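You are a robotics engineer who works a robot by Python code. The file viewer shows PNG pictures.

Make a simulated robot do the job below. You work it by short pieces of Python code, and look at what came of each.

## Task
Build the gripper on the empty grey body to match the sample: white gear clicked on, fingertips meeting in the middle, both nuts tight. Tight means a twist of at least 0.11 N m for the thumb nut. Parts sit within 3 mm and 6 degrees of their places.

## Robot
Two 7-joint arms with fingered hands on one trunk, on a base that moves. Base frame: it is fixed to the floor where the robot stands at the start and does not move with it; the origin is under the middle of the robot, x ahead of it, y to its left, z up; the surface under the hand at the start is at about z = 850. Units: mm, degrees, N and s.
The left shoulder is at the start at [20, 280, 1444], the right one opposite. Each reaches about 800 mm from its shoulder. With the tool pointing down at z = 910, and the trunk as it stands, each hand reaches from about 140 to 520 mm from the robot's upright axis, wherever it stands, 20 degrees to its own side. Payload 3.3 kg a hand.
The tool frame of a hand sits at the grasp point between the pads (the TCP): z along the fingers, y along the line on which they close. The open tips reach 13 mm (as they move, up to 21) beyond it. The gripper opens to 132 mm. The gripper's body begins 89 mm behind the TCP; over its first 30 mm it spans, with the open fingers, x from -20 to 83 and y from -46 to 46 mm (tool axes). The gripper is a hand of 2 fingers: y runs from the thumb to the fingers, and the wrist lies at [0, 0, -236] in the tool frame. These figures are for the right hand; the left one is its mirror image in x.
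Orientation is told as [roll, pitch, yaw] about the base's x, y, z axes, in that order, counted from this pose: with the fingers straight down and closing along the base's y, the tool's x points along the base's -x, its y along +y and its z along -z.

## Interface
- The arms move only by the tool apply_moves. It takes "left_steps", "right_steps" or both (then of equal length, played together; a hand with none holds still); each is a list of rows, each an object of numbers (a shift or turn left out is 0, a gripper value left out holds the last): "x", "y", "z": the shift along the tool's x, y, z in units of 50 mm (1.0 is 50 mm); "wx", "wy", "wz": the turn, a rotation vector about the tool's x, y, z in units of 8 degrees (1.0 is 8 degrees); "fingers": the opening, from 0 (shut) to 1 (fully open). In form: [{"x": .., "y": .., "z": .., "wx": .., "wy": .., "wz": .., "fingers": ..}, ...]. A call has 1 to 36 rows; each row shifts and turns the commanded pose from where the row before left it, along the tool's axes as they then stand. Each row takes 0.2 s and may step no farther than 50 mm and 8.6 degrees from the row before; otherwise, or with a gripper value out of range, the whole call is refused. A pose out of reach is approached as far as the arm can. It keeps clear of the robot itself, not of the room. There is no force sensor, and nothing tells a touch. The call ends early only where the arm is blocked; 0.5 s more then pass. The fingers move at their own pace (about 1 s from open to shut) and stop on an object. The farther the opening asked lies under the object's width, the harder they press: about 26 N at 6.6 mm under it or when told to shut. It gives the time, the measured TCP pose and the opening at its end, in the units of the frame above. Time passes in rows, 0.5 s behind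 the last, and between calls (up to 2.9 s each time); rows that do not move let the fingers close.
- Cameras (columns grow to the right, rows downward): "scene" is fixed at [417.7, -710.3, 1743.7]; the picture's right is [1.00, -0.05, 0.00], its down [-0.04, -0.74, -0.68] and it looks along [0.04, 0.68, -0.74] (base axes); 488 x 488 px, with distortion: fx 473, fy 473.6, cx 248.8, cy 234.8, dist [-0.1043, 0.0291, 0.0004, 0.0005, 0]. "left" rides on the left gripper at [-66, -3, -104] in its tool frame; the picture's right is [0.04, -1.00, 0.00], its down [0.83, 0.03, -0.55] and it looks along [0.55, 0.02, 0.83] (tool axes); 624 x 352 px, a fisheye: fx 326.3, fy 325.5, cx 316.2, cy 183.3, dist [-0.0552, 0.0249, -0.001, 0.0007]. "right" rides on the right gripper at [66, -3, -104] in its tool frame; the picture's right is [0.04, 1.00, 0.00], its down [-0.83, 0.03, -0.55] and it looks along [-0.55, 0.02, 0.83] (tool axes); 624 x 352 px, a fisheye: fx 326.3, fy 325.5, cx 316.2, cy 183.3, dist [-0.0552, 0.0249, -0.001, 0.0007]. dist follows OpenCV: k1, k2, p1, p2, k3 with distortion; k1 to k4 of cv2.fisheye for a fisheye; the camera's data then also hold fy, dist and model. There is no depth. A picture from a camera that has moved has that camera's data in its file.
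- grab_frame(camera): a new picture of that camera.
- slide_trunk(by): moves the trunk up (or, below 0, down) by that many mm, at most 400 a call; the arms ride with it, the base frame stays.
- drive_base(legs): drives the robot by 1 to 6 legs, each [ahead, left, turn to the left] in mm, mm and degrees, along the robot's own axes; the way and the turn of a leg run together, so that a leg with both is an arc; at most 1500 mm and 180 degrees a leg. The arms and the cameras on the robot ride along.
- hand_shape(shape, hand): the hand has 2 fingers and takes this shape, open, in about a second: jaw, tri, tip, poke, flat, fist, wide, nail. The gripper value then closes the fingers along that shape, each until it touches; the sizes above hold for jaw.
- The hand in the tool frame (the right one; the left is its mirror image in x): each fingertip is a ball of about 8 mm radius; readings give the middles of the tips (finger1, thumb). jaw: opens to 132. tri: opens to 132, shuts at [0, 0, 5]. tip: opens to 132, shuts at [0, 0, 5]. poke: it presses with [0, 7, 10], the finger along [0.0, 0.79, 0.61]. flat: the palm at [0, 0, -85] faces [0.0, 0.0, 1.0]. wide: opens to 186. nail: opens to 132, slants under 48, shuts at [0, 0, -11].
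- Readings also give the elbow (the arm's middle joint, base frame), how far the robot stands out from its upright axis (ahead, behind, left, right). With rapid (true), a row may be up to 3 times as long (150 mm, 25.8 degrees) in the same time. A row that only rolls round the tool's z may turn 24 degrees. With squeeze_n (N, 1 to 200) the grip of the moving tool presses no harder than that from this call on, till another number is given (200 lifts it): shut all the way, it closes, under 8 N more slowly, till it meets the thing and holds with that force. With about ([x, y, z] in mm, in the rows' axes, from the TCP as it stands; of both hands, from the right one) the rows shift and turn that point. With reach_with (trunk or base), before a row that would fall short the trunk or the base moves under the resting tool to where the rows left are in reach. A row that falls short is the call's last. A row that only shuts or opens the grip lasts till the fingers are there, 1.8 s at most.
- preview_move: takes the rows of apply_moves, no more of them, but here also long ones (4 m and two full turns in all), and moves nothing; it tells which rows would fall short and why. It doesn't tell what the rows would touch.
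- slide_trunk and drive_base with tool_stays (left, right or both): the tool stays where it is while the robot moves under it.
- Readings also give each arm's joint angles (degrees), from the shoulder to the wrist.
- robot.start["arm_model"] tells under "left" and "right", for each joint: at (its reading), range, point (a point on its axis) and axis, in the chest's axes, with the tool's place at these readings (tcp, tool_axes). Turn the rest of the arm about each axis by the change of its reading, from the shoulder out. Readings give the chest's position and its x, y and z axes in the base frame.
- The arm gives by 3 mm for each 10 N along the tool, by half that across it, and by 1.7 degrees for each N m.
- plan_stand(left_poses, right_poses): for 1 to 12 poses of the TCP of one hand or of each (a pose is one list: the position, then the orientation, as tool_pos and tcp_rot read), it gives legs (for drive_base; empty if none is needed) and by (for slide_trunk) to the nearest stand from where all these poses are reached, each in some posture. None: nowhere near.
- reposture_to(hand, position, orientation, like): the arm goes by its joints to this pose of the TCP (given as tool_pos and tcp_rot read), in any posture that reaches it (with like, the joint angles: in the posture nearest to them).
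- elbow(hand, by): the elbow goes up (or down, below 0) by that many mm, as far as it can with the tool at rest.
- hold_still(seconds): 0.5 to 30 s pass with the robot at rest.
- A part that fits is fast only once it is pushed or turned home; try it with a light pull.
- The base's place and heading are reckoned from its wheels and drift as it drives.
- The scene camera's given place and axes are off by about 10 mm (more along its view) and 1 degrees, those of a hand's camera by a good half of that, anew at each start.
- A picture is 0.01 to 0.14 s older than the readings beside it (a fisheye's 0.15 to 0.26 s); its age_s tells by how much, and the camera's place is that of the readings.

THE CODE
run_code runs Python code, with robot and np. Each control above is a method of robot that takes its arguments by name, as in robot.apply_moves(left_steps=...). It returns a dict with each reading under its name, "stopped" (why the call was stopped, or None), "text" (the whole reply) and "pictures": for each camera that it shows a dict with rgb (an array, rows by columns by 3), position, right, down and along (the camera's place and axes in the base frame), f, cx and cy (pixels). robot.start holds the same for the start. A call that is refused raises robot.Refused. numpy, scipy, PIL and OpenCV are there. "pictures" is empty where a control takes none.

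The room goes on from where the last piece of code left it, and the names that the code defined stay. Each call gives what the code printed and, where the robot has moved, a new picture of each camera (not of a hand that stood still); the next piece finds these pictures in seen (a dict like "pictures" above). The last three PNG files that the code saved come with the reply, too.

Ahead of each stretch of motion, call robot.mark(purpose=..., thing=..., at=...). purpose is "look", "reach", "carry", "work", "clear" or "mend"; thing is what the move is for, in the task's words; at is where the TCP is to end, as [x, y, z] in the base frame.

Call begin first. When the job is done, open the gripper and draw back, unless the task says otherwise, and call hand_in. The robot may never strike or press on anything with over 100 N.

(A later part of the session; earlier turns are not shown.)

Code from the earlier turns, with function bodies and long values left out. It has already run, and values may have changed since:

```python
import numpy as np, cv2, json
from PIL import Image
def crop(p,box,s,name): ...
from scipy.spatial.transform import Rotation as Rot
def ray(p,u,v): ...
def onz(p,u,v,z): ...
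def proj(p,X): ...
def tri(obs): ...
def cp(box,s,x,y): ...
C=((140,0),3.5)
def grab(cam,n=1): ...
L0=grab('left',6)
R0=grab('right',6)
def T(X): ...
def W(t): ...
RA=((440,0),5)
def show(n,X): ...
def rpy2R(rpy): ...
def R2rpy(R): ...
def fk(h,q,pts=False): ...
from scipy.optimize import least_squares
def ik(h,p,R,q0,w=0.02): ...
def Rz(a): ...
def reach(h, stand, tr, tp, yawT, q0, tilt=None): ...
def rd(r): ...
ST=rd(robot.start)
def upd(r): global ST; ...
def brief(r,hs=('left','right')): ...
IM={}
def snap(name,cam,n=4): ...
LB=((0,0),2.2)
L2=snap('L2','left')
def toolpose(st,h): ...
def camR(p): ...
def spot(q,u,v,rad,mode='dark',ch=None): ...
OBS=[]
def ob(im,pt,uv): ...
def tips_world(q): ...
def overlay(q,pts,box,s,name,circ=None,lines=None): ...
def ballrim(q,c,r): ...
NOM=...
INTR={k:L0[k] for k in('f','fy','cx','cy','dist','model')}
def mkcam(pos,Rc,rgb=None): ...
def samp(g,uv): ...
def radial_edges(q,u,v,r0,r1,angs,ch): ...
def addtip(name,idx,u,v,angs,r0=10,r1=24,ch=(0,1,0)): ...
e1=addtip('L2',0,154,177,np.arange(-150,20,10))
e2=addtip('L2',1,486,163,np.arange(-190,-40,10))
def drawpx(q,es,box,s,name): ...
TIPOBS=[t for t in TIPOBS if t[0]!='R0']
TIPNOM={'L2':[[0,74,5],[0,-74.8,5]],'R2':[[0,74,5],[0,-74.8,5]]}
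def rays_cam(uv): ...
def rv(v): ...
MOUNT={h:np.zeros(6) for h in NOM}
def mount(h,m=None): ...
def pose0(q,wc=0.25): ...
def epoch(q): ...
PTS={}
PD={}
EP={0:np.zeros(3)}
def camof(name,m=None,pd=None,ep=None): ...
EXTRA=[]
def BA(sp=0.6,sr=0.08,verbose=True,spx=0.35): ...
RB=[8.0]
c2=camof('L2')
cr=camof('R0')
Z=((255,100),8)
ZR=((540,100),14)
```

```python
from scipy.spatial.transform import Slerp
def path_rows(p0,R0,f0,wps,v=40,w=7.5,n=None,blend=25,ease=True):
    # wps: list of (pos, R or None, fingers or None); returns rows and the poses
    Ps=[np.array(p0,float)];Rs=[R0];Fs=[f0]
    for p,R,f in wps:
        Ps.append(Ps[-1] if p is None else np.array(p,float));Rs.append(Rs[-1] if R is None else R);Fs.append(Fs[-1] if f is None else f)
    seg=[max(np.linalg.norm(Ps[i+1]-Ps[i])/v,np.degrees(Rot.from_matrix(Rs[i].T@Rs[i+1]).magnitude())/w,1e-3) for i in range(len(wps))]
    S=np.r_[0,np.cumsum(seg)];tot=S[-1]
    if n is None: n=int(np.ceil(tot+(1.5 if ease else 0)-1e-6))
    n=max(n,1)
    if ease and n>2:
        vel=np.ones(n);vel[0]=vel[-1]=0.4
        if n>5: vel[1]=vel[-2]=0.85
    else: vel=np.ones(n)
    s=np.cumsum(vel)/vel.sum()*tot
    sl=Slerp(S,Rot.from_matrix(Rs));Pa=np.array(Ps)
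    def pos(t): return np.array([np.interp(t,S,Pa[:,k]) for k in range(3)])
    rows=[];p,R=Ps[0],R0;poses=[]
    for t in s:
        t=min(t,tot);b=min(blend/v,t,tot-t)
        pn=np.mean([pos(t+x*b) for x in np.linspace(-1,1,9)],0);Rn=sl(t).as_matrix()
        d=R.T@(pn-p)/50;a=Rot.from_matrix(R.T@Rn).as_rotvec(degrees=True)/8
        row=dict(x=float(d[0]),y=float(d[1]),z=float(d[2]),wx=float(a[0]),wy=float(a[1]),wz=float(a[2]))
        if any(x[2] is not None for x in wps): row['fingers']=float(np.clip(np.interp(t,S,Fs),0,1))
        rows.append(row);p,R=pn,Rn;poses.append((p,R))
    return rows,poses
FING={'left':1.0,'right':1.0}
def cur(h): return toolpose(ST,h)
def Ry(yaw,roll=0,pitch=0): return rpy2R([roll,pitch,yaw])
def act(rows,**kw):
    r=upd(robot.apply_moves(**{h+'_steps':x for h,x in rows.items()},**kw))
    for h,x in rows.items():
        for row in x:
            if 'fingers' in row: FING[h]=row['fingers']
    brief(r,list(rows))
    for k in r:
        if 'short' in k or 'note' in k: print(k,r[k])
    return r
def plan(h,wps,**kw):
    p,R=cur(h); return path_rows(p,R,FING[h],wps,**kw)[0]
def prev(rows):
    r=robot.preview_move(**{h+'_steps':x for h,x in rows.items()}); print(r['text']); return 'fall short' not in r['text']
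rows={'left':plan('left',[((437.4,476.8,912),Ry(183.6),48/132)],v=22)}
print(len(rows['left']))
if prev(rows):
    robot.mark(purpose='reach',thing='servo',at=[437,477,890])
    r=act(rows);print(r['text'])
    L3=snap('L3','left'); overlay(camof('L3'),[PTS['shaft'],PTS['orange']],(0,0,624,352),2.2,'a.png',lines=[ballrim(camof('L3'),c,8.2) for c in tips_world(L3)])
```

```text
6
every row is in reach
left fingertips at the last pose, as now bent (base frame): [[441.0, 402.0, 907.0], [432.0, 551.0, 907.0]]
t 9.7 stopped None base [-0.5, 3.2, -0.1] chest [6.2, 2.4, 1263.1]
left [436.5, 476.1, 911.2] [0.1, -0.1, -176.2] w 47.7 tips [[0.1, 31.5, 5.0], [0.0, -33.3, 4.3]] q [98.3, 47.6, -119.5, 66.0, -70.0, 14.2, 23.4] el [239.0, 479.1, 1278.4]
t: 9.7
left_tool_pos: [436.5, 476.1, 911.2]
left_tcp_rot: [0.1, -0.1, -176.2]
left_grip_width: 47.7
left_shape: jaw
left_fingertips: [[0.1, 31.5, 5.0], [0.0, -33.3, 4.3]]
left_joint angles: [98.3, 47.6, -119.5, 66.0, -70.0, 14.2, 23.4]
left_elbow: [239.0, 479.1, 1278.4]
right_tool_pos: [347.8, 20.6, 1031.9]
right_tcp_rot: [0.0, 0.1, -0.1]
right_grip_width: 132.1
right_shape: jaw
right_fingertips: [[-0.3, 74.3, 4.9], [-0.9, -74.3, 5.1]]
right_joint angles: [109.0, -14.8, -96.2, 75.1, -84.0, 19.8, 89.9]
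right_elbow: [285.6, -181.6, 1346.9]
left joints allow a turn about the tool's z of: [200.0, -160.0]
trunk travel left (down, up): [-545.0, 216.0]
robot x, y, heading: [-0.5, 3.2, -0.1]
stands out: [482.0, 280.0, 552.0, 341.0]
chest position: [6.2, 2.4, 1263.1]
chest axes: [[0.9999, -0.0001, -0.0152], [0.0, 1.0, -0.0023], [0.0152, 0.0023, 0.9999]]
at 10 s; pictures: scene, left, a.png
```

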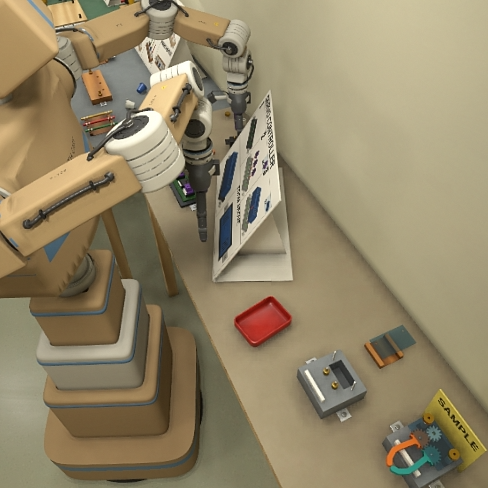

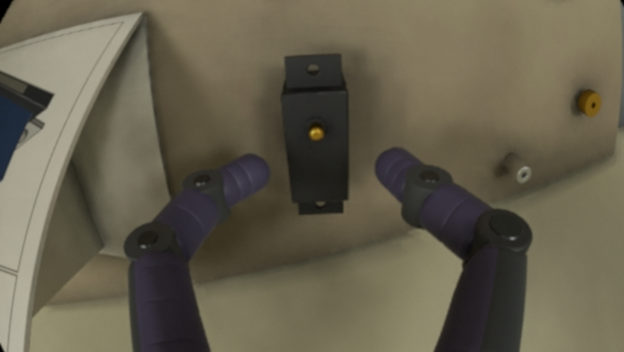

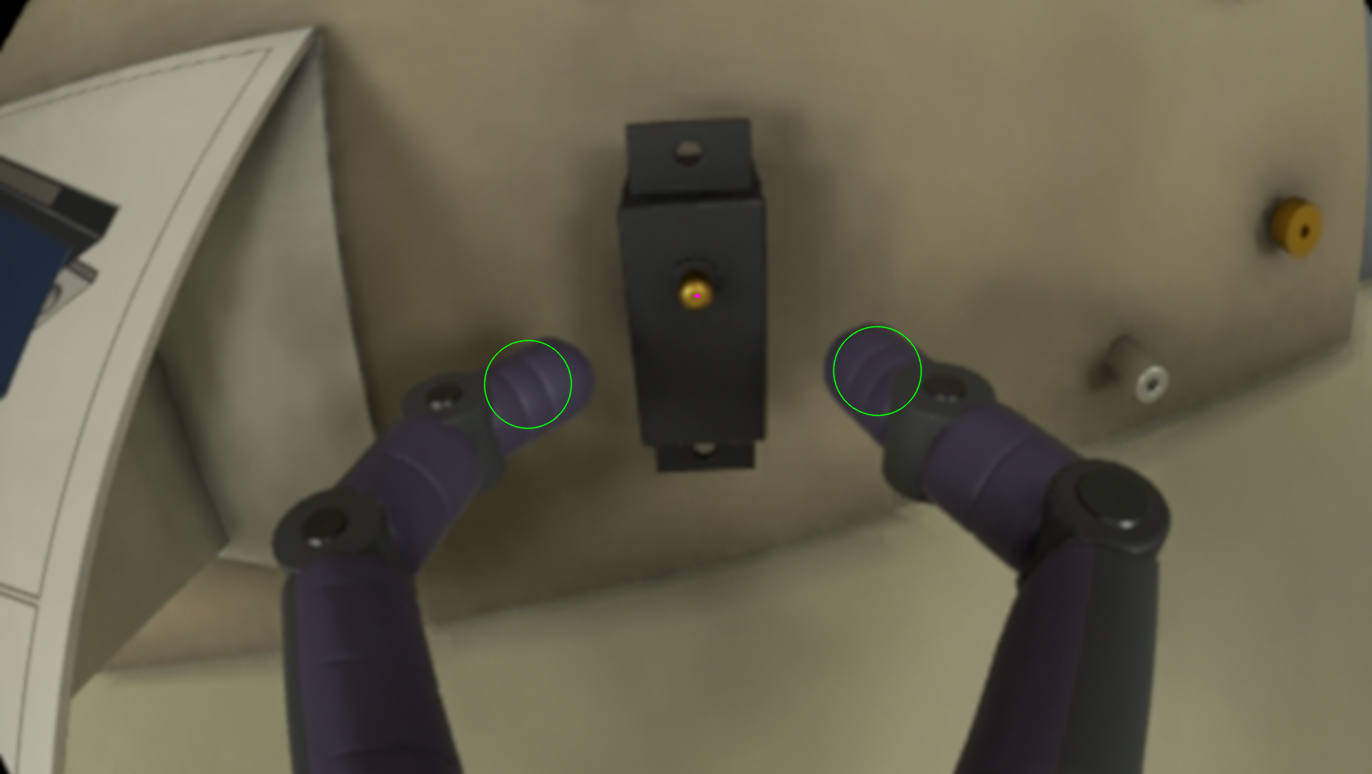

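```python
r=robot.preview_move(left_steps=[{}]);print(r['text'])
ob('L3','shaft',spot(L3,*cp(*LB,696,294),10,'b',[1,0,0]));ob('L3','nut2',spot(L3,*cp(*LB,1305,231),4,ch=[1,0,0]));ob('L3','sp2',spot(L3,*cp(*LB,1152,384),3.5))
eA=radial_edges(L3,254,171,8,24,np.arange(-110,70,10),(1,1,-1.5));eB=radial_edges(L3,393,165,8,24,np.arange(-230,-50,10),(1,1,-1.5))
def ballfit(h,e,rb=None):
    t,Rc=mount(h);d=rays_cam(e)@Rc.T
    s=least_squares(lambda x:np.linalg.norm(np.cross(d,np.array([0,x[0],x[1]])-t),axis=1)-(x[2] if rb is None else rb),[*(t+d.mean(0)*(-t[0]/d.mean(0)[0]))[1:]+[0,-8],8],loss='soft_l1',f_scale=0.2)
    return s.x,s.fun.std()
print(ballfit('left',eA),ballfit('left',eB),ballfit('left',e1),ballfit('left',e2))
drawpx(L3,[eA,eB],(170,110,470,250),4.5,'a.png')
BA()
```

```text
every row is in reach
left fingertips at the last pose, as now bent (base frame): [[439.0, 445.0, 907.0], [435.0, 509.0, 908.0]]
(array([27.52,  5.08,  7.99]), np.float64(0.10177299622179922)) (array([-31.72,   4.07,   8.61]), np.float64(0.10091251011527816)) (array([73.94,  5.03,  8.19]), np.float64(0.08906162152487869)) (array([-74.67,   4.45,   8.45]), np.float64(0.10284343193058731))
cost 7.6 rb 8.22 L [-1.69  0.9  -2.47  0.    0.13  0.47] [0.38 0.49 0.44 0.12 0.15 0.1 ] 
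R [-4.63  1.34 16.76  0.18  0.23  0.1 ] [0.44 0.42 0.46 0.22 0.14 0.1 ]
L0 {'orange': [-0.0, 0.1], 'teal': [0.0, 0.0], 'nut2': [0.1, -0.1]} [-0.22 -0.18 -0.1  -0.03  0.02 -0.01]
L1 {'orange': [-0.1, -0.1], 'teal': [0.1, -0.1], 'nut2': [0.0, 0.0], 'shaft': [-0.2, 0.0], 'sp2': [-0.0, -0.0]} [-0.44 -0.46  0.13 -0.03  0.04 -0.  ]
L2 {'orange': [-0.0, 0.2], 'teal': [-0.1, 0.0], 'nut2': [0.1, -0.1], 'shaft': [0.1, -0.0], 'sp2': [0.0, -0.0]} [ 0.39  0.43 -0.12  0.   -0.01  0.04]
L3 {'shaft': [0.0, -0.0], 'nut2': [-0.0, 0.1], 'sp2': [-0.0, 0.0]} [ 0.33  0.2   0.06  0.01 -0.01 -0.03]
R0 {'orange': [0.1, -0.1], 'shaft': [0.0, 0.1], 'sp2': [0.0, 0.0], 'teal': [-0.1, 0.0]} [-0.05  0.01  0.02 -0.    0.    0.01]
tip0 [0.  0.1] 
tip1 [-0.    0.12] 
tip2 [0.02 0.16] 
tip3 [0.02 0.09] 
nut2 [405.86 665.7  860.2 ] [0.67 0.96 1.37]
orange [344.1  460.84 856.74] [0.43 0.42 1.29]
shaft [424.42 475.86 897.29] [0.62 0.4  1.24]
sp2 [458.84 609.45 868.87] [0.79 0.87 1.37]
teal [324.18 615.69 856.74] [0.53 0.76 1.29]
{0: array([0., 0., 0.])}
at 10 s; pictures: scene, a.png
```

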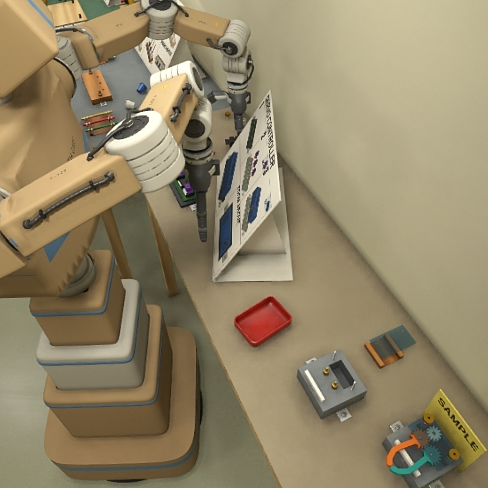

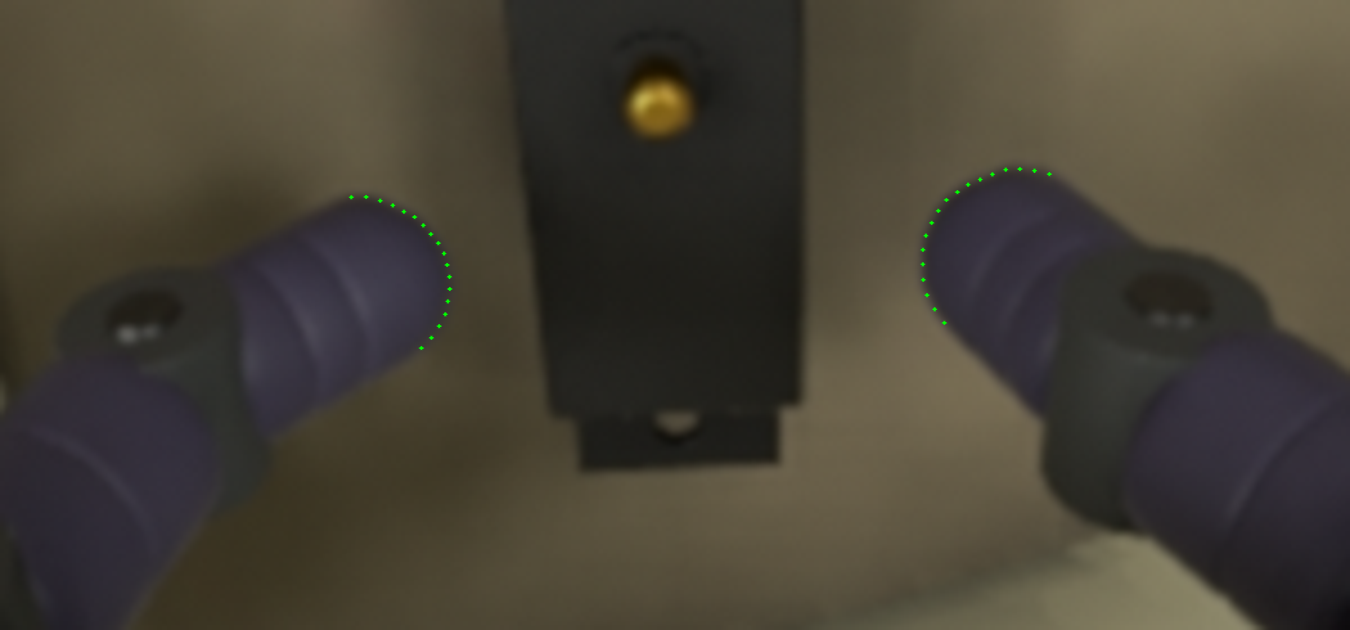

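```python
c3=camof('L3')
Q=np.array([onz(c3,*cp(*LB,*a),888.2) for a in [(619,209),(766,200),(764,439),(643,444)]]);ctr=Q.mean(0)
print(ctr,np.linalg.norm(Q-np.roll(Q,1,0),axis=1),np.degrees(np.arctan2(*(Q[2]+Q[3]-Q[0]-Q[1])[1::-1])),c3['tool'][0],R2rpy(c3['tool'][1]))
def rel(h,name,target,R=None):
    # shift a target given in the fitted frame of picture `name` into the frame of the present readings
    c=camof(name);pt,Rt=c['tool'];p0,R0_=toolpose(IM[name]['st'],h)
    M=R0_@Rt.T
    return p0+M@(np.array(target,float)-pt),(None if R is None else M@R)
Rg=Ry(183.6)
pg,Rg=rel('left','L3',np.r_[ctr[:2],888.4]+Rg@np.array([0,1.2,0]),Rg)
rows=plan('left',[(pg,Rg,40/132)],v=10)+[{'fingers':0.0}]
r=act({'left':rows},squeeze_n=14)
L4=snap('L4','left'); crop(L4,(150,60,490,290),4,'a.png')
```

```text
[437.5  476.82 888.2 ] [55.01 27.68 55.43 27.22] 3.5137609517032646 [436.89 476.71 910.94] [   0.08   -0.16 -176.27]
t 12.0 stopped None base [-0.5, 3.2, -0.1] chest [7.0, 2.5, 1256.7]
left [437.5, 476.9, 889.1] [0.2, 0.0, -176.3] w 23.2 tips [[0.4, 19.1, 5.1], [-0.5, -19.8, 4.0]] q [98.0, 46.8, -123.9, 66.5, -64.9, 15.5, 25.4] el [238.2, 475.9, 1268.1]
at 12 s; pictures: scene, left, a.png
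```

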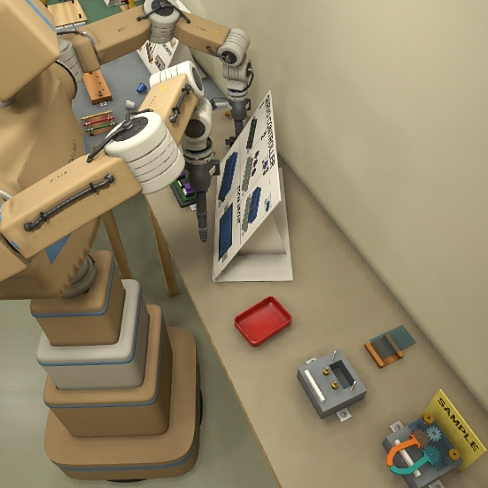

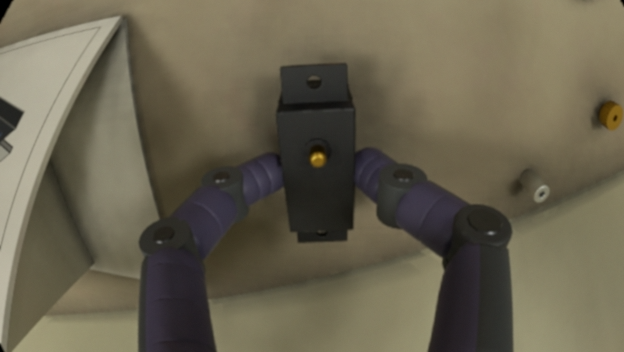

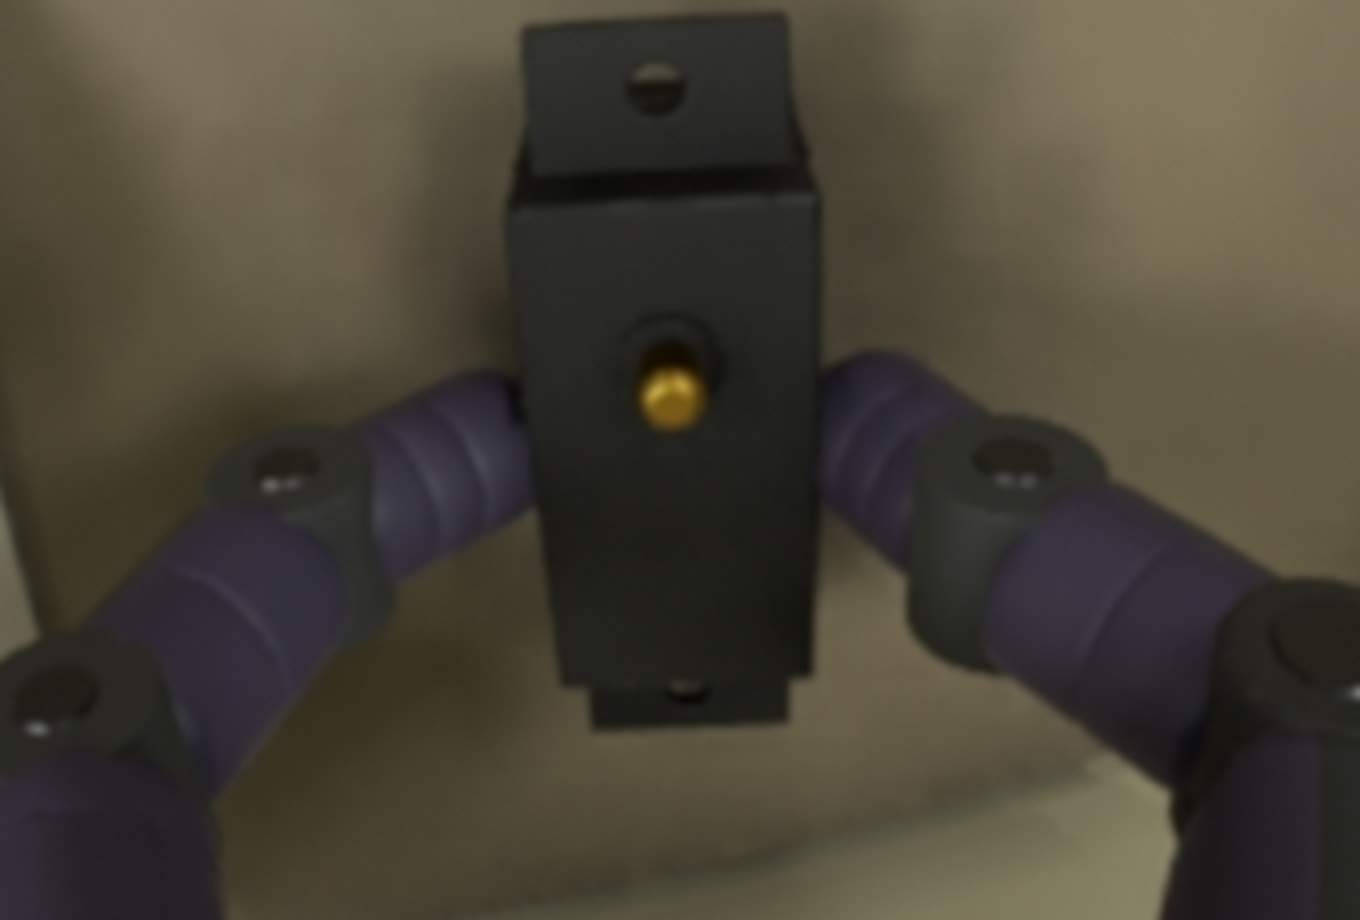

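```python
ob('L4','shaft',spot(L4,*cp((150,60),4,672,398),10,'b',[1,0,0]))
S1=snap('S1','scene',16)
def rectify(c,ctr,half,z,s,name=None,frame='T',ang=0):
    # picture of the plane z seen from above: up = frame x, left = frame y
    n0,n1=int(2*half[0]*s),int(2*half[1]*s)
    a=half[0]-(np.arange(n0)+.5)/s;b=half[1]-(np.arange(n1)+.5)/s
    Aa,Bb=np.meshgrid(a,b,indexing='ij')
    Rm=Rz(ang+(21.4 if frame=='T' else 0))
    c0=W(list(ctr[:2])+[0]) if frame=='T' else np.r_[ctr[:2],0]
    X=c0+Aa.reshape(-1,1)*Rm[:,0]+Bb.reshape(-1,1)*Rm[:,1]+[0,0,z]
    uv=proj(c,X).reshape(n0,n1,2).astype(np.float32)
    im=cv2.remap(np.asarray(c['rgb'],np.float32),uv[...,0],uv[...,1],cv2.INTER_CUBIC)
    im=np.clip(im,0,255).astype(np.uint8)
    if name: Image.fromarray(im).save(name)
    return im
rectify(S1,(490,-690),(90,80),897,6,'a.png');rectify(S1,(450,-505),(80,80),880,6,'b.png')
```

```text
at 12 s; pictures: a.png, b.png
```

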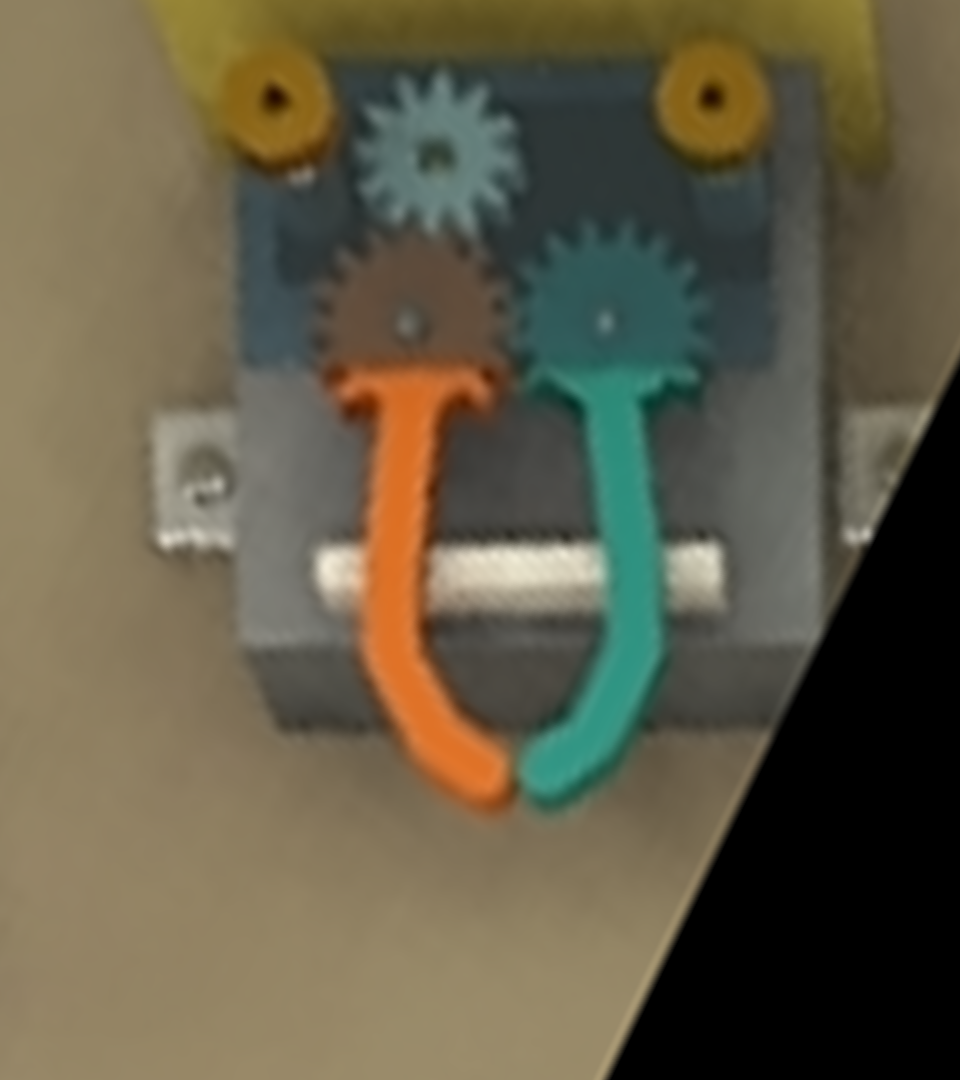

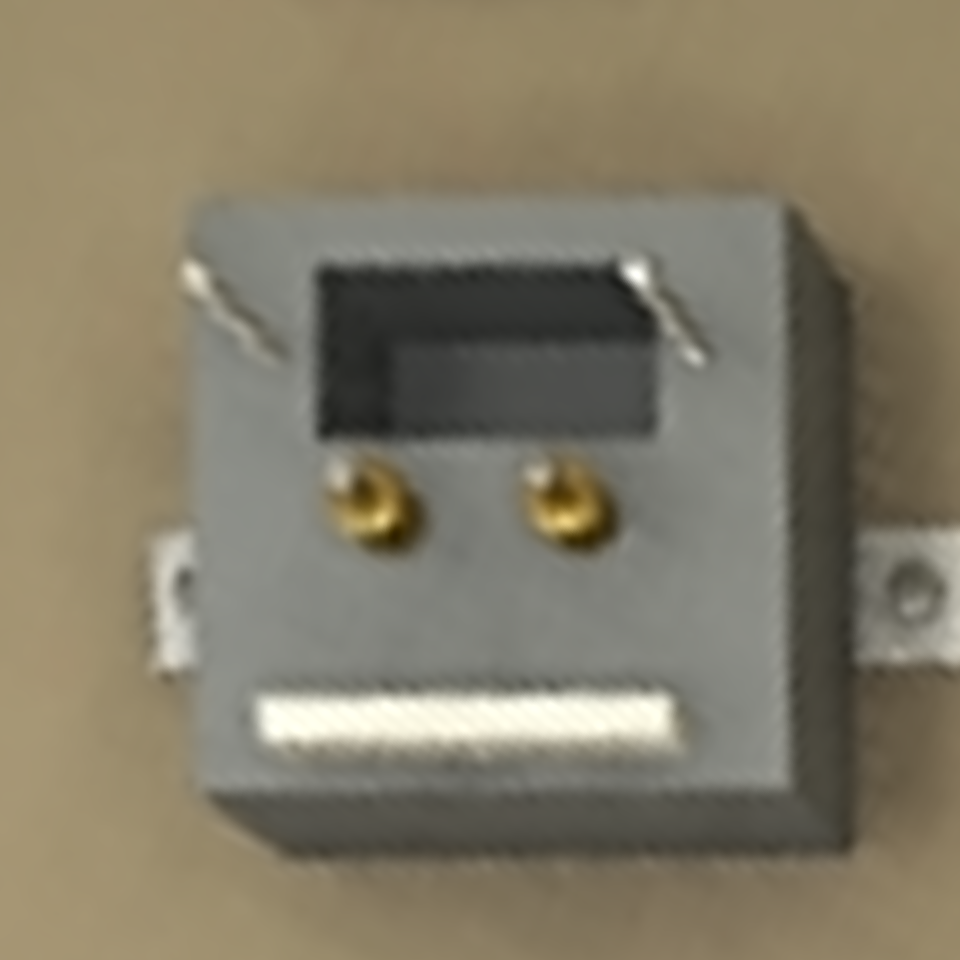

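```python
def polydist(p,poly):
    poly=np.array(poly,float);a=poly;b=np.roll(poly,-1,0);ab=b-a
    t=np.clip(((p-a)*ab).sum(1)/(ab*ab).sum(1),0,1);d=np.linalg.norm(a+t[:,None]*ab-p,axis=1).min()
    cr=ab[:,0]*(p-a)[:,1]-ab[:,1]*(p-a)[:,0]
    return -d if (cr>0).all() or (cr<0).all() else d
def boxd(t,lo,hi): return np.linalg.norm(np.maximum(0,np.maximum(np.array(lo)-t,t-np.array(hi))))
def envd(X):
    t=T(X);d={}
    d['poster']=np.hypot(max(0,polydist(X[[0,2]],[(358,850),(570,850),(525,1125),(512,1125)])),max(0,-50-X[1],X[1]-388))
    d['wall']=685-t[0]
    d['bluebox']=boxd(t,(315,408,850),(460,475,900))
    d['sign']=boxd(t,(535,-765,850),(575,-640,960))
    d['poster2']=boxd(t,(470,770,850),(670,1200,1130))
    return d
def spheres(h,p,R,load=0):
    sx=-1 if h=='left' else 1
    S=[((0,s*25,0),14) for s in(1,-1)]+[((0,s*52,-40),16) for s in(1,-1)]+[((0,s*40,-80),16) for s in(1,-1)]
    S+=[((0,0,-120),46),((0,0,-180),46),((0,0,-236),55),((0,0,-295),65),((sx*78,0,-115),25),((-sx*42,0,-135),18)]
    if load: S+=[((x,0,20),22) for x in(-25,25)]
    return [(p+R@np.array(c,float),r) for c,r in S]
def clear(h,poses,load=0):
    best={}
    for p,R in poses:
        for c,r in spheres(h,p,R,load):
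            for k,v in envd(c).items(): best[k]=min(best.get(k,1e9),v-r)
    return {k:round(v) for k,v in best.items() if v<120}
def base(): return np.array(ST['robot x, y, heading'],float)
def r2w(p,yaw=None,b=None):
    b=base() if b is None else b
    X=Rz(b[2])@np.array(p,float)+[b[0],b[1],0]
    return X if yaw is None else (X,Ry(yaw+b[2]))
def w2r(X,b=None):
    b=base() if b is None else b
    return Rz(b[2]).T@(np.array(X,float)-[b[0],b[1],0])
def Vm(th):
    t=np.radians(th)
    return np.eye(2) if abs(t)<1e-6 else np.array([[np.sin(t),-(1-np.cos(t))],[1-np.cos(t),np.sin(t)]])/t
def stand(s): return np.r_[W(s[:2])[:2],s[2]+21.4]
def leg_to(b1,b0=None):
    b0=base() if b0 is None else b0
    th=b1[2]-b0[2];d=(Rz(b0[2]).T@np.r_[b1[:2]-b0[:2],0])[:2]
    return [*map(float,np.linalg.solve(Vm(th),d)),float(th)]
def sweep(legs,hands,b0=None,n=16):
    b0=base() if b0 is None else b0;bs=[];b=b0.copy()
    for L in legs:
        for s in np.linspace(0,1,n):
            d=Rz(b[2])[:2,:2]@(Vm(L[2]*s)@np.array(L[:2])*s);bs.append(np.r_[b[:2]+d,b[2]+L[2]*s])
        b=bs[-1].copy()
    for h,(p,R,load) in hands.items():
        pr=w2r(p,b0);Rr=Rz(b0[2]).T@R
        print(h,clear(h,[(r2w(pr,None,x),Rz(x[2])@Rr) for x in bs],load))
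    def rbox(q,hx,hy,r): 
        e=np.abs(q[:2])-[hx-r,hy-r]; return np.linalg.norm(np.maximum(e,0))+min(max(e),0)-r
    print('axis max Xt',round(max(T(np.r_[x[:2],0])[0] for x in bs)),'legs',[round(min(rbox(w2r(W(l),x),285,285,100) for x in bs)-28) for l in [(322,455),(322,-795),(185,575)]])
p,R=cur('left')
pc,Rc=r2w((270,300,1000),130)
rowsL,poses=path_rows(p,R,0,[(p+[0,0,40],None,None),((345,445,985),Ry(165),None),(pc,Rc,None)],v=38)
print(len(rowsL),clear('left',poses,1));prev({'left':rowsL})
leg=leg_to(stand((20,70,45)));print(leg)
sweep([leg],{'left':(pc,Rc,1),'right':(*cur('right'),0)})
```

```text
11 {'poster': 19, 'wall': 38, 'bluebox': 101}
every row is in reach
left fingertips at the last pose, as now bent (base frame): [[255.0, 288.0, 994.0], [285.0, 313.0, 995.0]]
[34.40335521624439, 65.10075563891857, 66.5]
left {'poster': 104, 'bluebox': 91}
right {'poster': 82}
axis max Xt 23 legs [128, 471, 156]
at 12 s; pictures: scene
```

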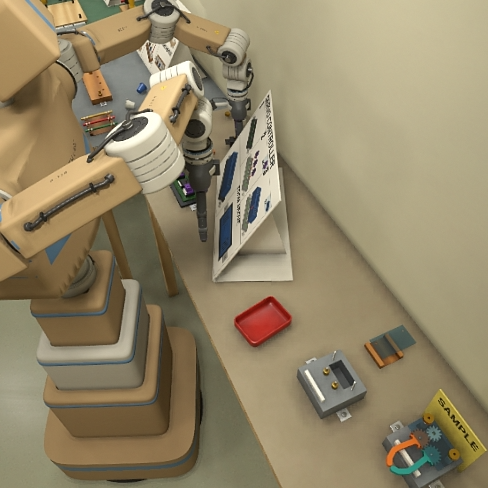

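```python
robot.mark(purpose='carry',thing='servo',at=[float(x) for x in pc])
for row in rowsL: row.pop('fingers',None)
r=act({'left':rowsL})
L5=snap('L5','left'); crop(L5,(150,0,490,290),3.5,'a.png')
```

```text
t 14.8 stopped None base [-0.5, 3.2, -0.1] chest [7.2, 2.9, 1263.0]
left [269.0, 302.2, 999.2] [-0.3, -0.2, 129.9] w 22.8 tips [[0.4, 19.1, 5.1], [-0.5, -19.8, 4.0]] q [120.8, 49.7, -116.1, 140.7, -74.2, 9.9, 37.9] el [207.1, 486.0, 1357.2]
at 15 s; pictures: scene, left, a.png
```

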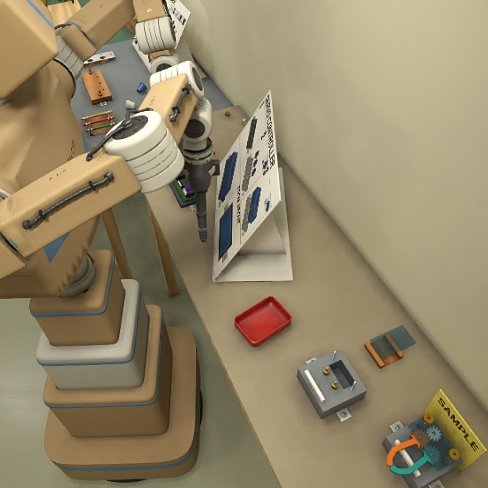

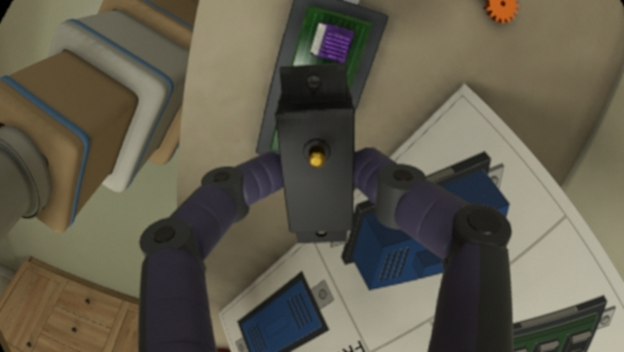

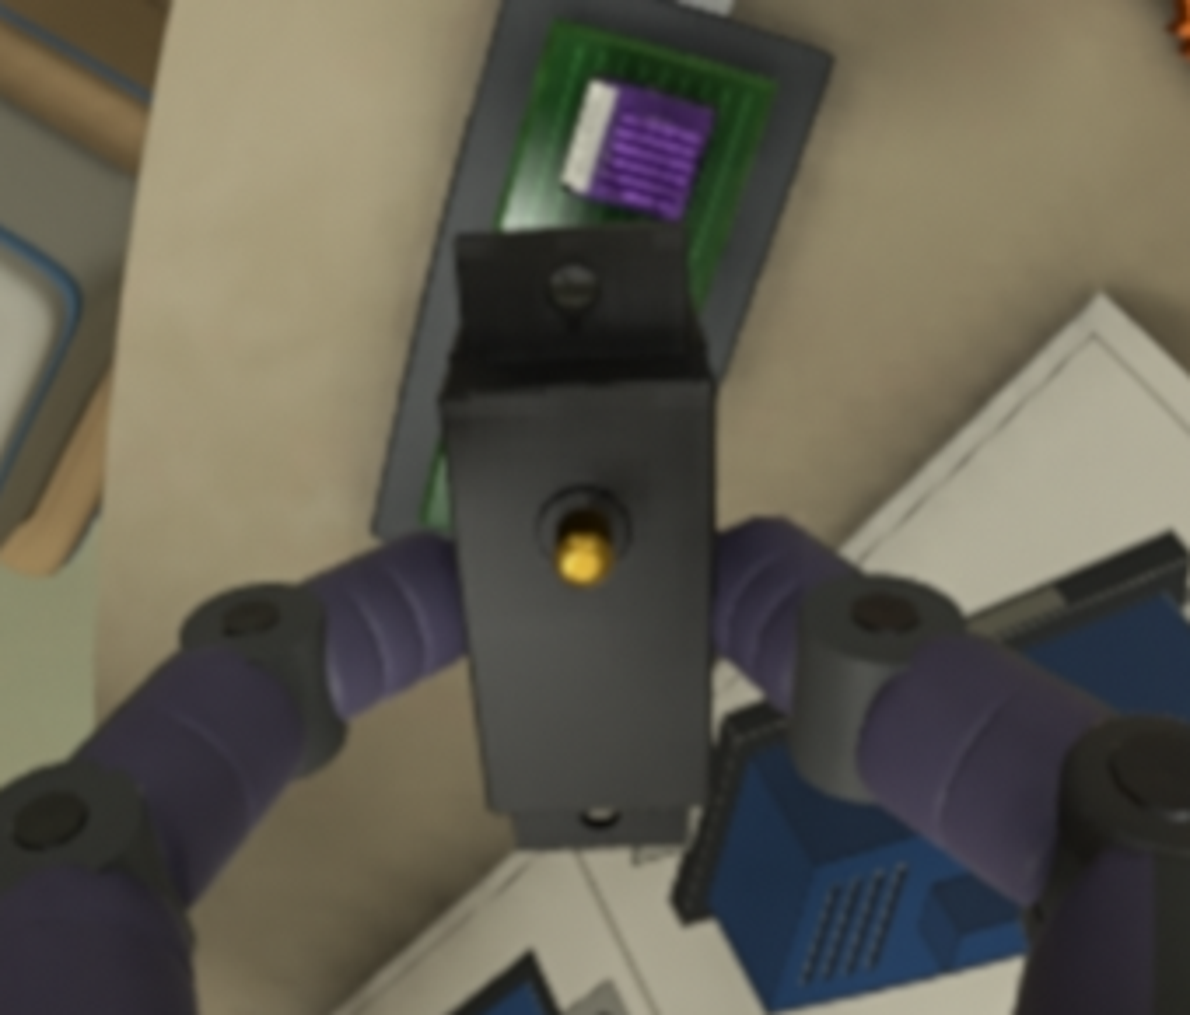

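```python
EPN=[0]
_snap=snap
def snap(name,cam,n=4):
    q=_snap(name,cam,n); q['ep']=EPN[0]; return q
def drive(legs,**kw):
    r=upd(robot.drive_base(legs=legs,**kw)); EPN[0]+=1; EP[EPN[0]]=EP[EPN[0]-1].copy(); brief(r); return r
robot.mark(purpose='reach',thing='white gear',at=[194,397,863])
r=drive([leg])
R3=snap('R3','right'); crop(R3,(0,0,624,352),2.2,'a.png')
```

```text
t 18.1 stopped None base [-3.4, 68.8, 65.3] chest [-2.7, 76.4, 1262.9]
left [-164.3, 441.9, 998.2] [-0.1, -0.1, -165.0] w 22.7 tips [[0.4, 19.1, 5.1], [-0.5, -19.8, 4.0]] q [120.8, 49.7, -116.0, 140.6, -74.1, 9.9, 37.9] el [-356.9, 465.6, 1355.4]
right [121.8, 391.4, 1031.6] [-0.1, 0.1, 65.2] w 132.1 tips [[-0.3, 74.3, 4.9], [-0.9, -74.3, 5.1]] q [109.1, -14.9, -96.2, 74.8, -84.0, 20.0, 89.7] el [277.1, 251.9, 1345.0]
at 18 s; pictures: scene, right, left, a.png
```

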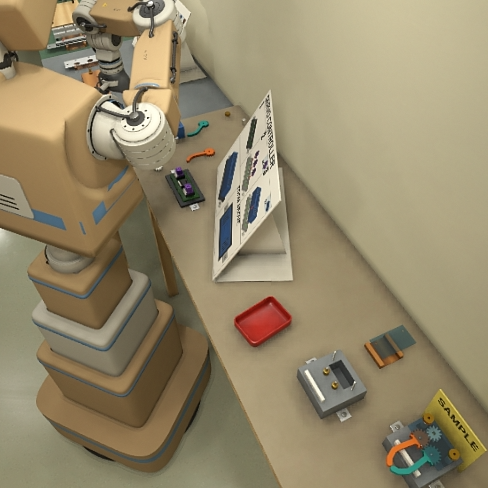

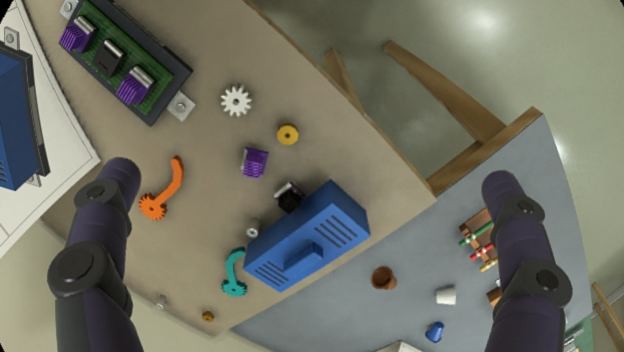

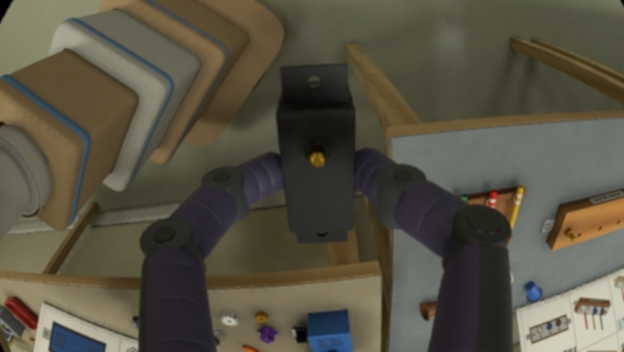

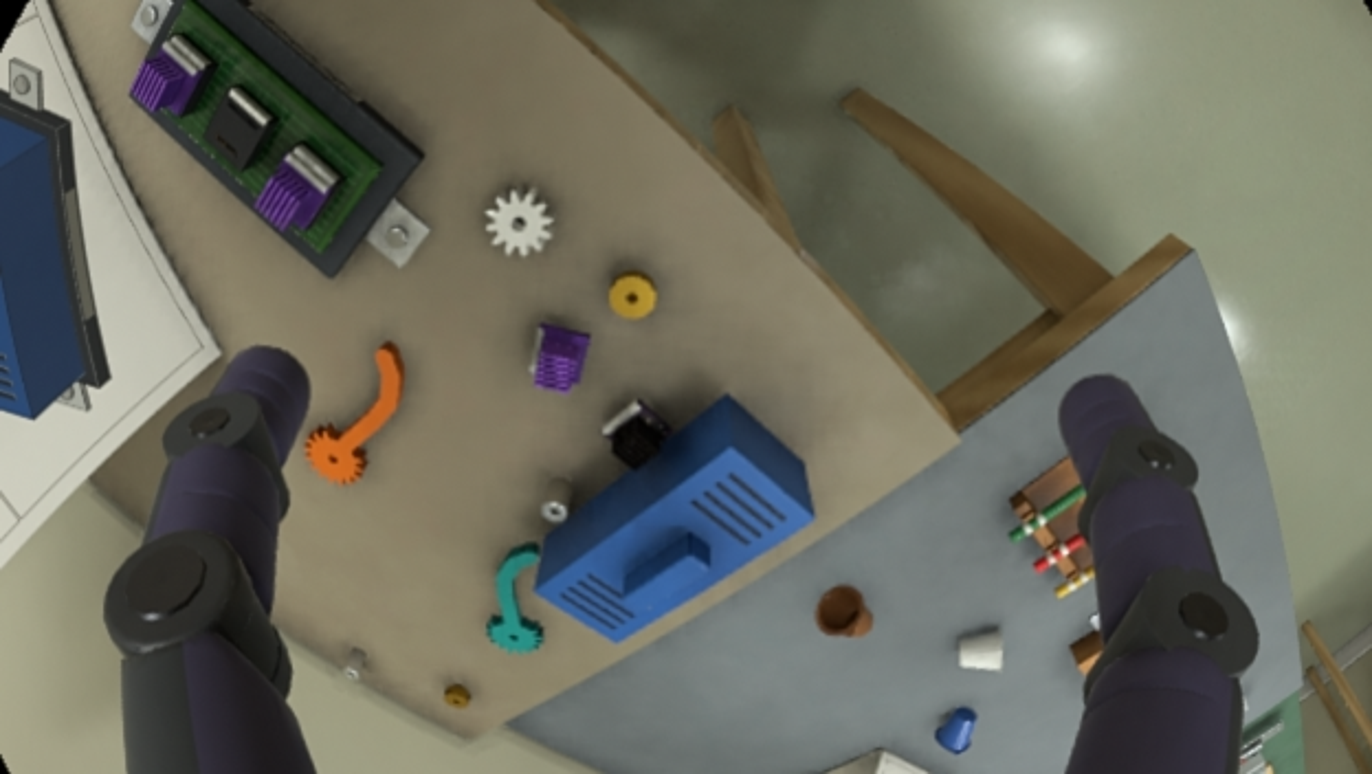

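```python
ob('R3','gear',spot(R3,*cp(*LB,519,223),5));ob('R3','nut1',spot(R3,*cp(*LB,632,297),4.5,ch=[1,0,0]));ob('R3','sp1',spot(R3,*cp(*LB,555,510),3))
ob('R3','orange',spot(R3,*cp(*LB,333,459),3.5,ch=[1,0,0]));ob('R3','teal',spot(R3,*cp(*LB,514,635),2.5,ch=[0,1,0]));ob('R3','nut2',spot(R3,*cp(*LB,456,698),2,ch=[1,0,0]))
ob('L0','gear',spot(L0,*cp(*C,835,488),3.5));ob('L0','nut1',spot(L0,*cp(*C,725,557),3,ch=[1,0,0]));ob('L0','sp1',spot(L0,*cp(*C,507,400),2.5))
ob('R0','sp1',spot(R0,*cp(*RA,816,183),2))
ob('L4','nut2',spot(L4,615,117.5,4,ch=[1,0,0]));ob('L4','sp2',spot(L4,542,194,3.5))
BA()
def gearphase(c,X,n,r0,r1,ch=(1,1,1),amask=None):
    a=np.radians(np.arange(0,360,1.0));rs=np.linspace(r0,r1,5)
    Pw=np.array(X)+np.stack([np.outer(rs,np.cos(a)),np.outer(rs,np.sin(a)),np.zeros((5,360))],-1)
    g=samp(c['rgb']@np.array(ch,float),proj(c,Pw.reshape(-1,3))).reshape(5,360).mean(0)
    m=np.ones(360) if amask is None else amask(np.degrees(a)).astype(float)
    g=(g-(g*m).sum()/m.sum())*m
    return np.degrees(np.angle((g*np.exp(1j*n*a)).sum()))/n
cR3=camof('R3')
print('tooth phase',gearphase(cR3,PTS['gear'],12,11,13),gearphase(camof('L0'),PTS['gear'],12,11,13))
rectify(cR3,PTS['gear'],(70,70),PTS['gear'][2],7,'a.png',frame='W')
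```

```text
cost 27.6 rb 8.23 L [-1.82  0.9  -2.48 -0.04  0.13  0.49] [0.37 0.48 0.44 0.11 0.14 0.1 ] 
R [-4.5   1.47 16.92  0.08  0.19  0.07] [0.33 0.41 0.43 0.15 0.13 0.09]
L0 {'orange': [-0.0, -0.1], 'teal': [-0.1, -0.2], 'nut2': [0.1, -0.1], 'gear': [0.0, -0.0], 'nut1': [-0.1, 0.1], 'sp1': [0.1, 0.5]} [-0.16 -0.1   0.15 -0.01  0.03 -0.03]
L1 {'orange': [-0.1, -0.2], 'teal': [0.2, -0.1], 'nut2': [0.0, -0.0], 'shaft': [-0.2, 0.1], 'sp2': [0.0, 0.0]} [-0.48 -0.36  0.24 -0.02  0.05  0.  ]
L2 {'orange': [0.0, 0.2], 'teal': [-0.1, 0.0], 'nut2': [0.1, -0.0], 'shaft': [0.1, -0.0], 'sp2': [0.1, -0.0]} [ 0.34  0.57 -0.12  0.01 -0.02  0.03]
L3 {'shaft': [0.1, -0.0], 'nut2': [0.1, 0.1], 'sp2': [-0.1, -0.0]} [ 0.38  0.3   0.14  0.02 -0.   -0.03]
L4 {'shaft': [-0.0, 0.0], 'nut2': [-0.0, -0.1], 'sp2': [-0.0, 0.0]} [-0.08 -0.52 -0.2  -0.01 -0.    0.01]
R0 {'orange': [0.2, -0.5], 'shaft': [0.1, -0.0], 'sp2': [0.3, -0.0], 'teal': [0.2, -0.2], 'sp1': [-2.4, 1.5]} [-0.01  0.1  -0.16 -0.01 -0.02  0.02]
R3 {'gear': [0.0, 0.0], 'nut1': [-0.1, -0.1], 'sp1': [0.2, 0.2], 'orange': [-0.1, 0.1], 'teal': [-0.0, -0.1], 'nut2': [-0.0, -0.2]} [-0.    0.   -0.04 -0.02  0.01  0.  ]
tip0 [0.   0.09] 
tip1 [-0.02  0.12] 
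tip2 [0.02 0.17] 
tip3 [0.05 0.08] 
gear [189.49 394.95 854.12] [0.91 0.77 1.93]
nut1 [160.5  441.3  858.85] [1.   0.8  1.89]
nut2 [405.92 665.78 860.5 ] [0.61 0.84 1.08]
orange [344.15 460.93 855.91] [0.4  0.41 1.16]
shaft [424.83 475.96 896.56] [0.6  0.37 1.15]
sp1 [239.36 524.52 867.96] [0.69 0.75 1.47]
sp2 [459.17 609.85 868.59] [0.71 0.79 1.13]
teal [324.25 616.29 855.92] [0.5  0.73 1.16]
{1: array([-4.57,  3.24,  0.26]), 0: array([0., 0., 0.])}
tooth phase 12.262798766806988 12.419224073480684
at 18 s; pictures: a.png
```

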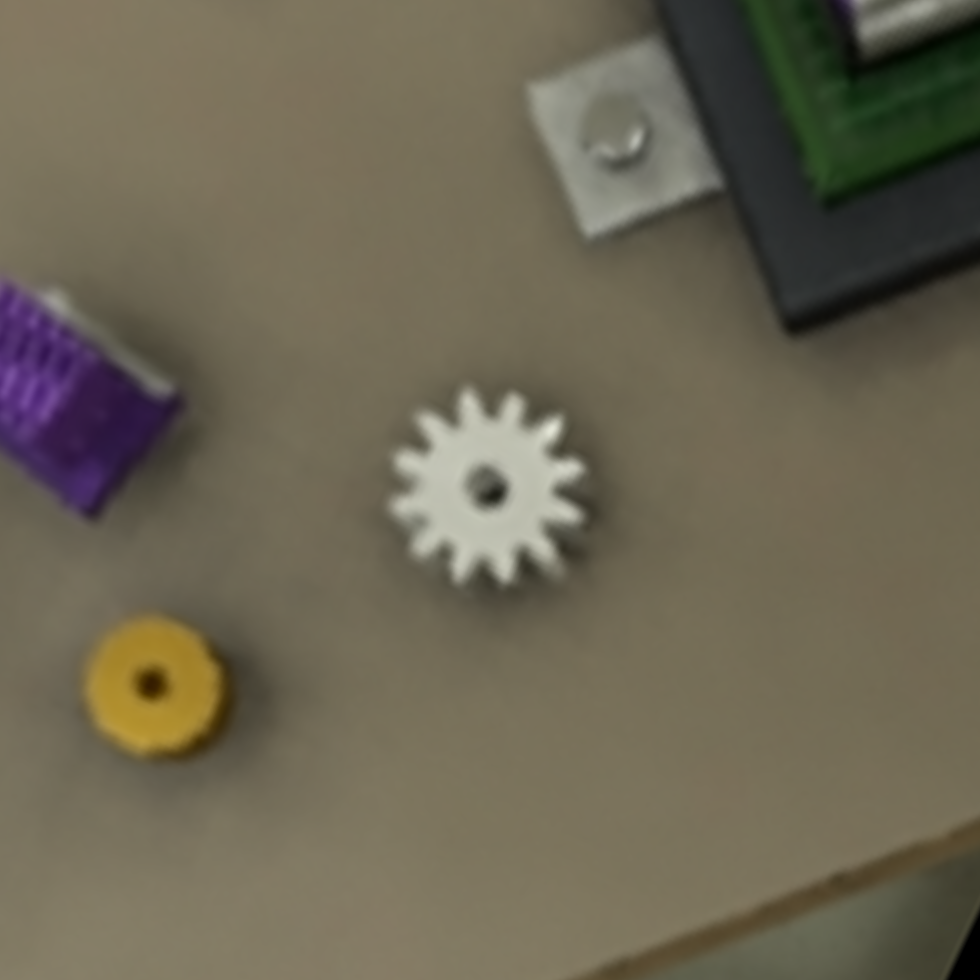

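```python
OBS[:]=[o for o in OBS if not(o[0]=='R0' and o[1]=='sp1')]
g=onz(cR3,*[o[2] for o in OBS if o[:2]==('R3','gear')][0],855.8);print(g)
pg,Rg=rel('right','R3',np.r_[g[:2],884],Ry(87.3))
p,R=cur('right')
rows,poses=path_rows(p,R,1.0,[(pg+[-8,0,45],Rg,0.45),(pg,Rg,44/132)],v=36)
print(len(rows),clear('right',poses))
if prev({'right':rows}):
    r=act({'right':rows},squeeze_n=10)
    R4=snap('R4','right'); c=camof('R4'); overlay(c,[g,PTS['nut1']],(0,0,624,352),2.2,'a.png',lines=[ballrim(c,c['tool'][0]+c['tool'][1]@np.array(t),8.2) for t in ST['right_fingertips']])
```

```text
[188.87 394.58 855.8 ]
7 {'poster': 117, 'bluebox': 89}
every row is in reach
right fingertips at the last pose, as now bent (base frame): [[122.0, 393.0, 881.0], [270.0, 385.0, 881.0]]
t 20.7 stopped None base [-3.3, 68.7, 65.3] chest [-3.7, 75.7, 1264.6]
right [197.4, 390.1, 883.6] [0.1, 0.0, 86.8] w 42.5 tips [[-0.2, 29.7, 5.4], [-0.2, -30.4, 5.5]] q [97.6, -7.2, -121.4, 80.7, -58.9, 11.7, 67.5] el [323.3, 256.4, 1288.1]
at 21 s; pictures: scene, right, a.png
```

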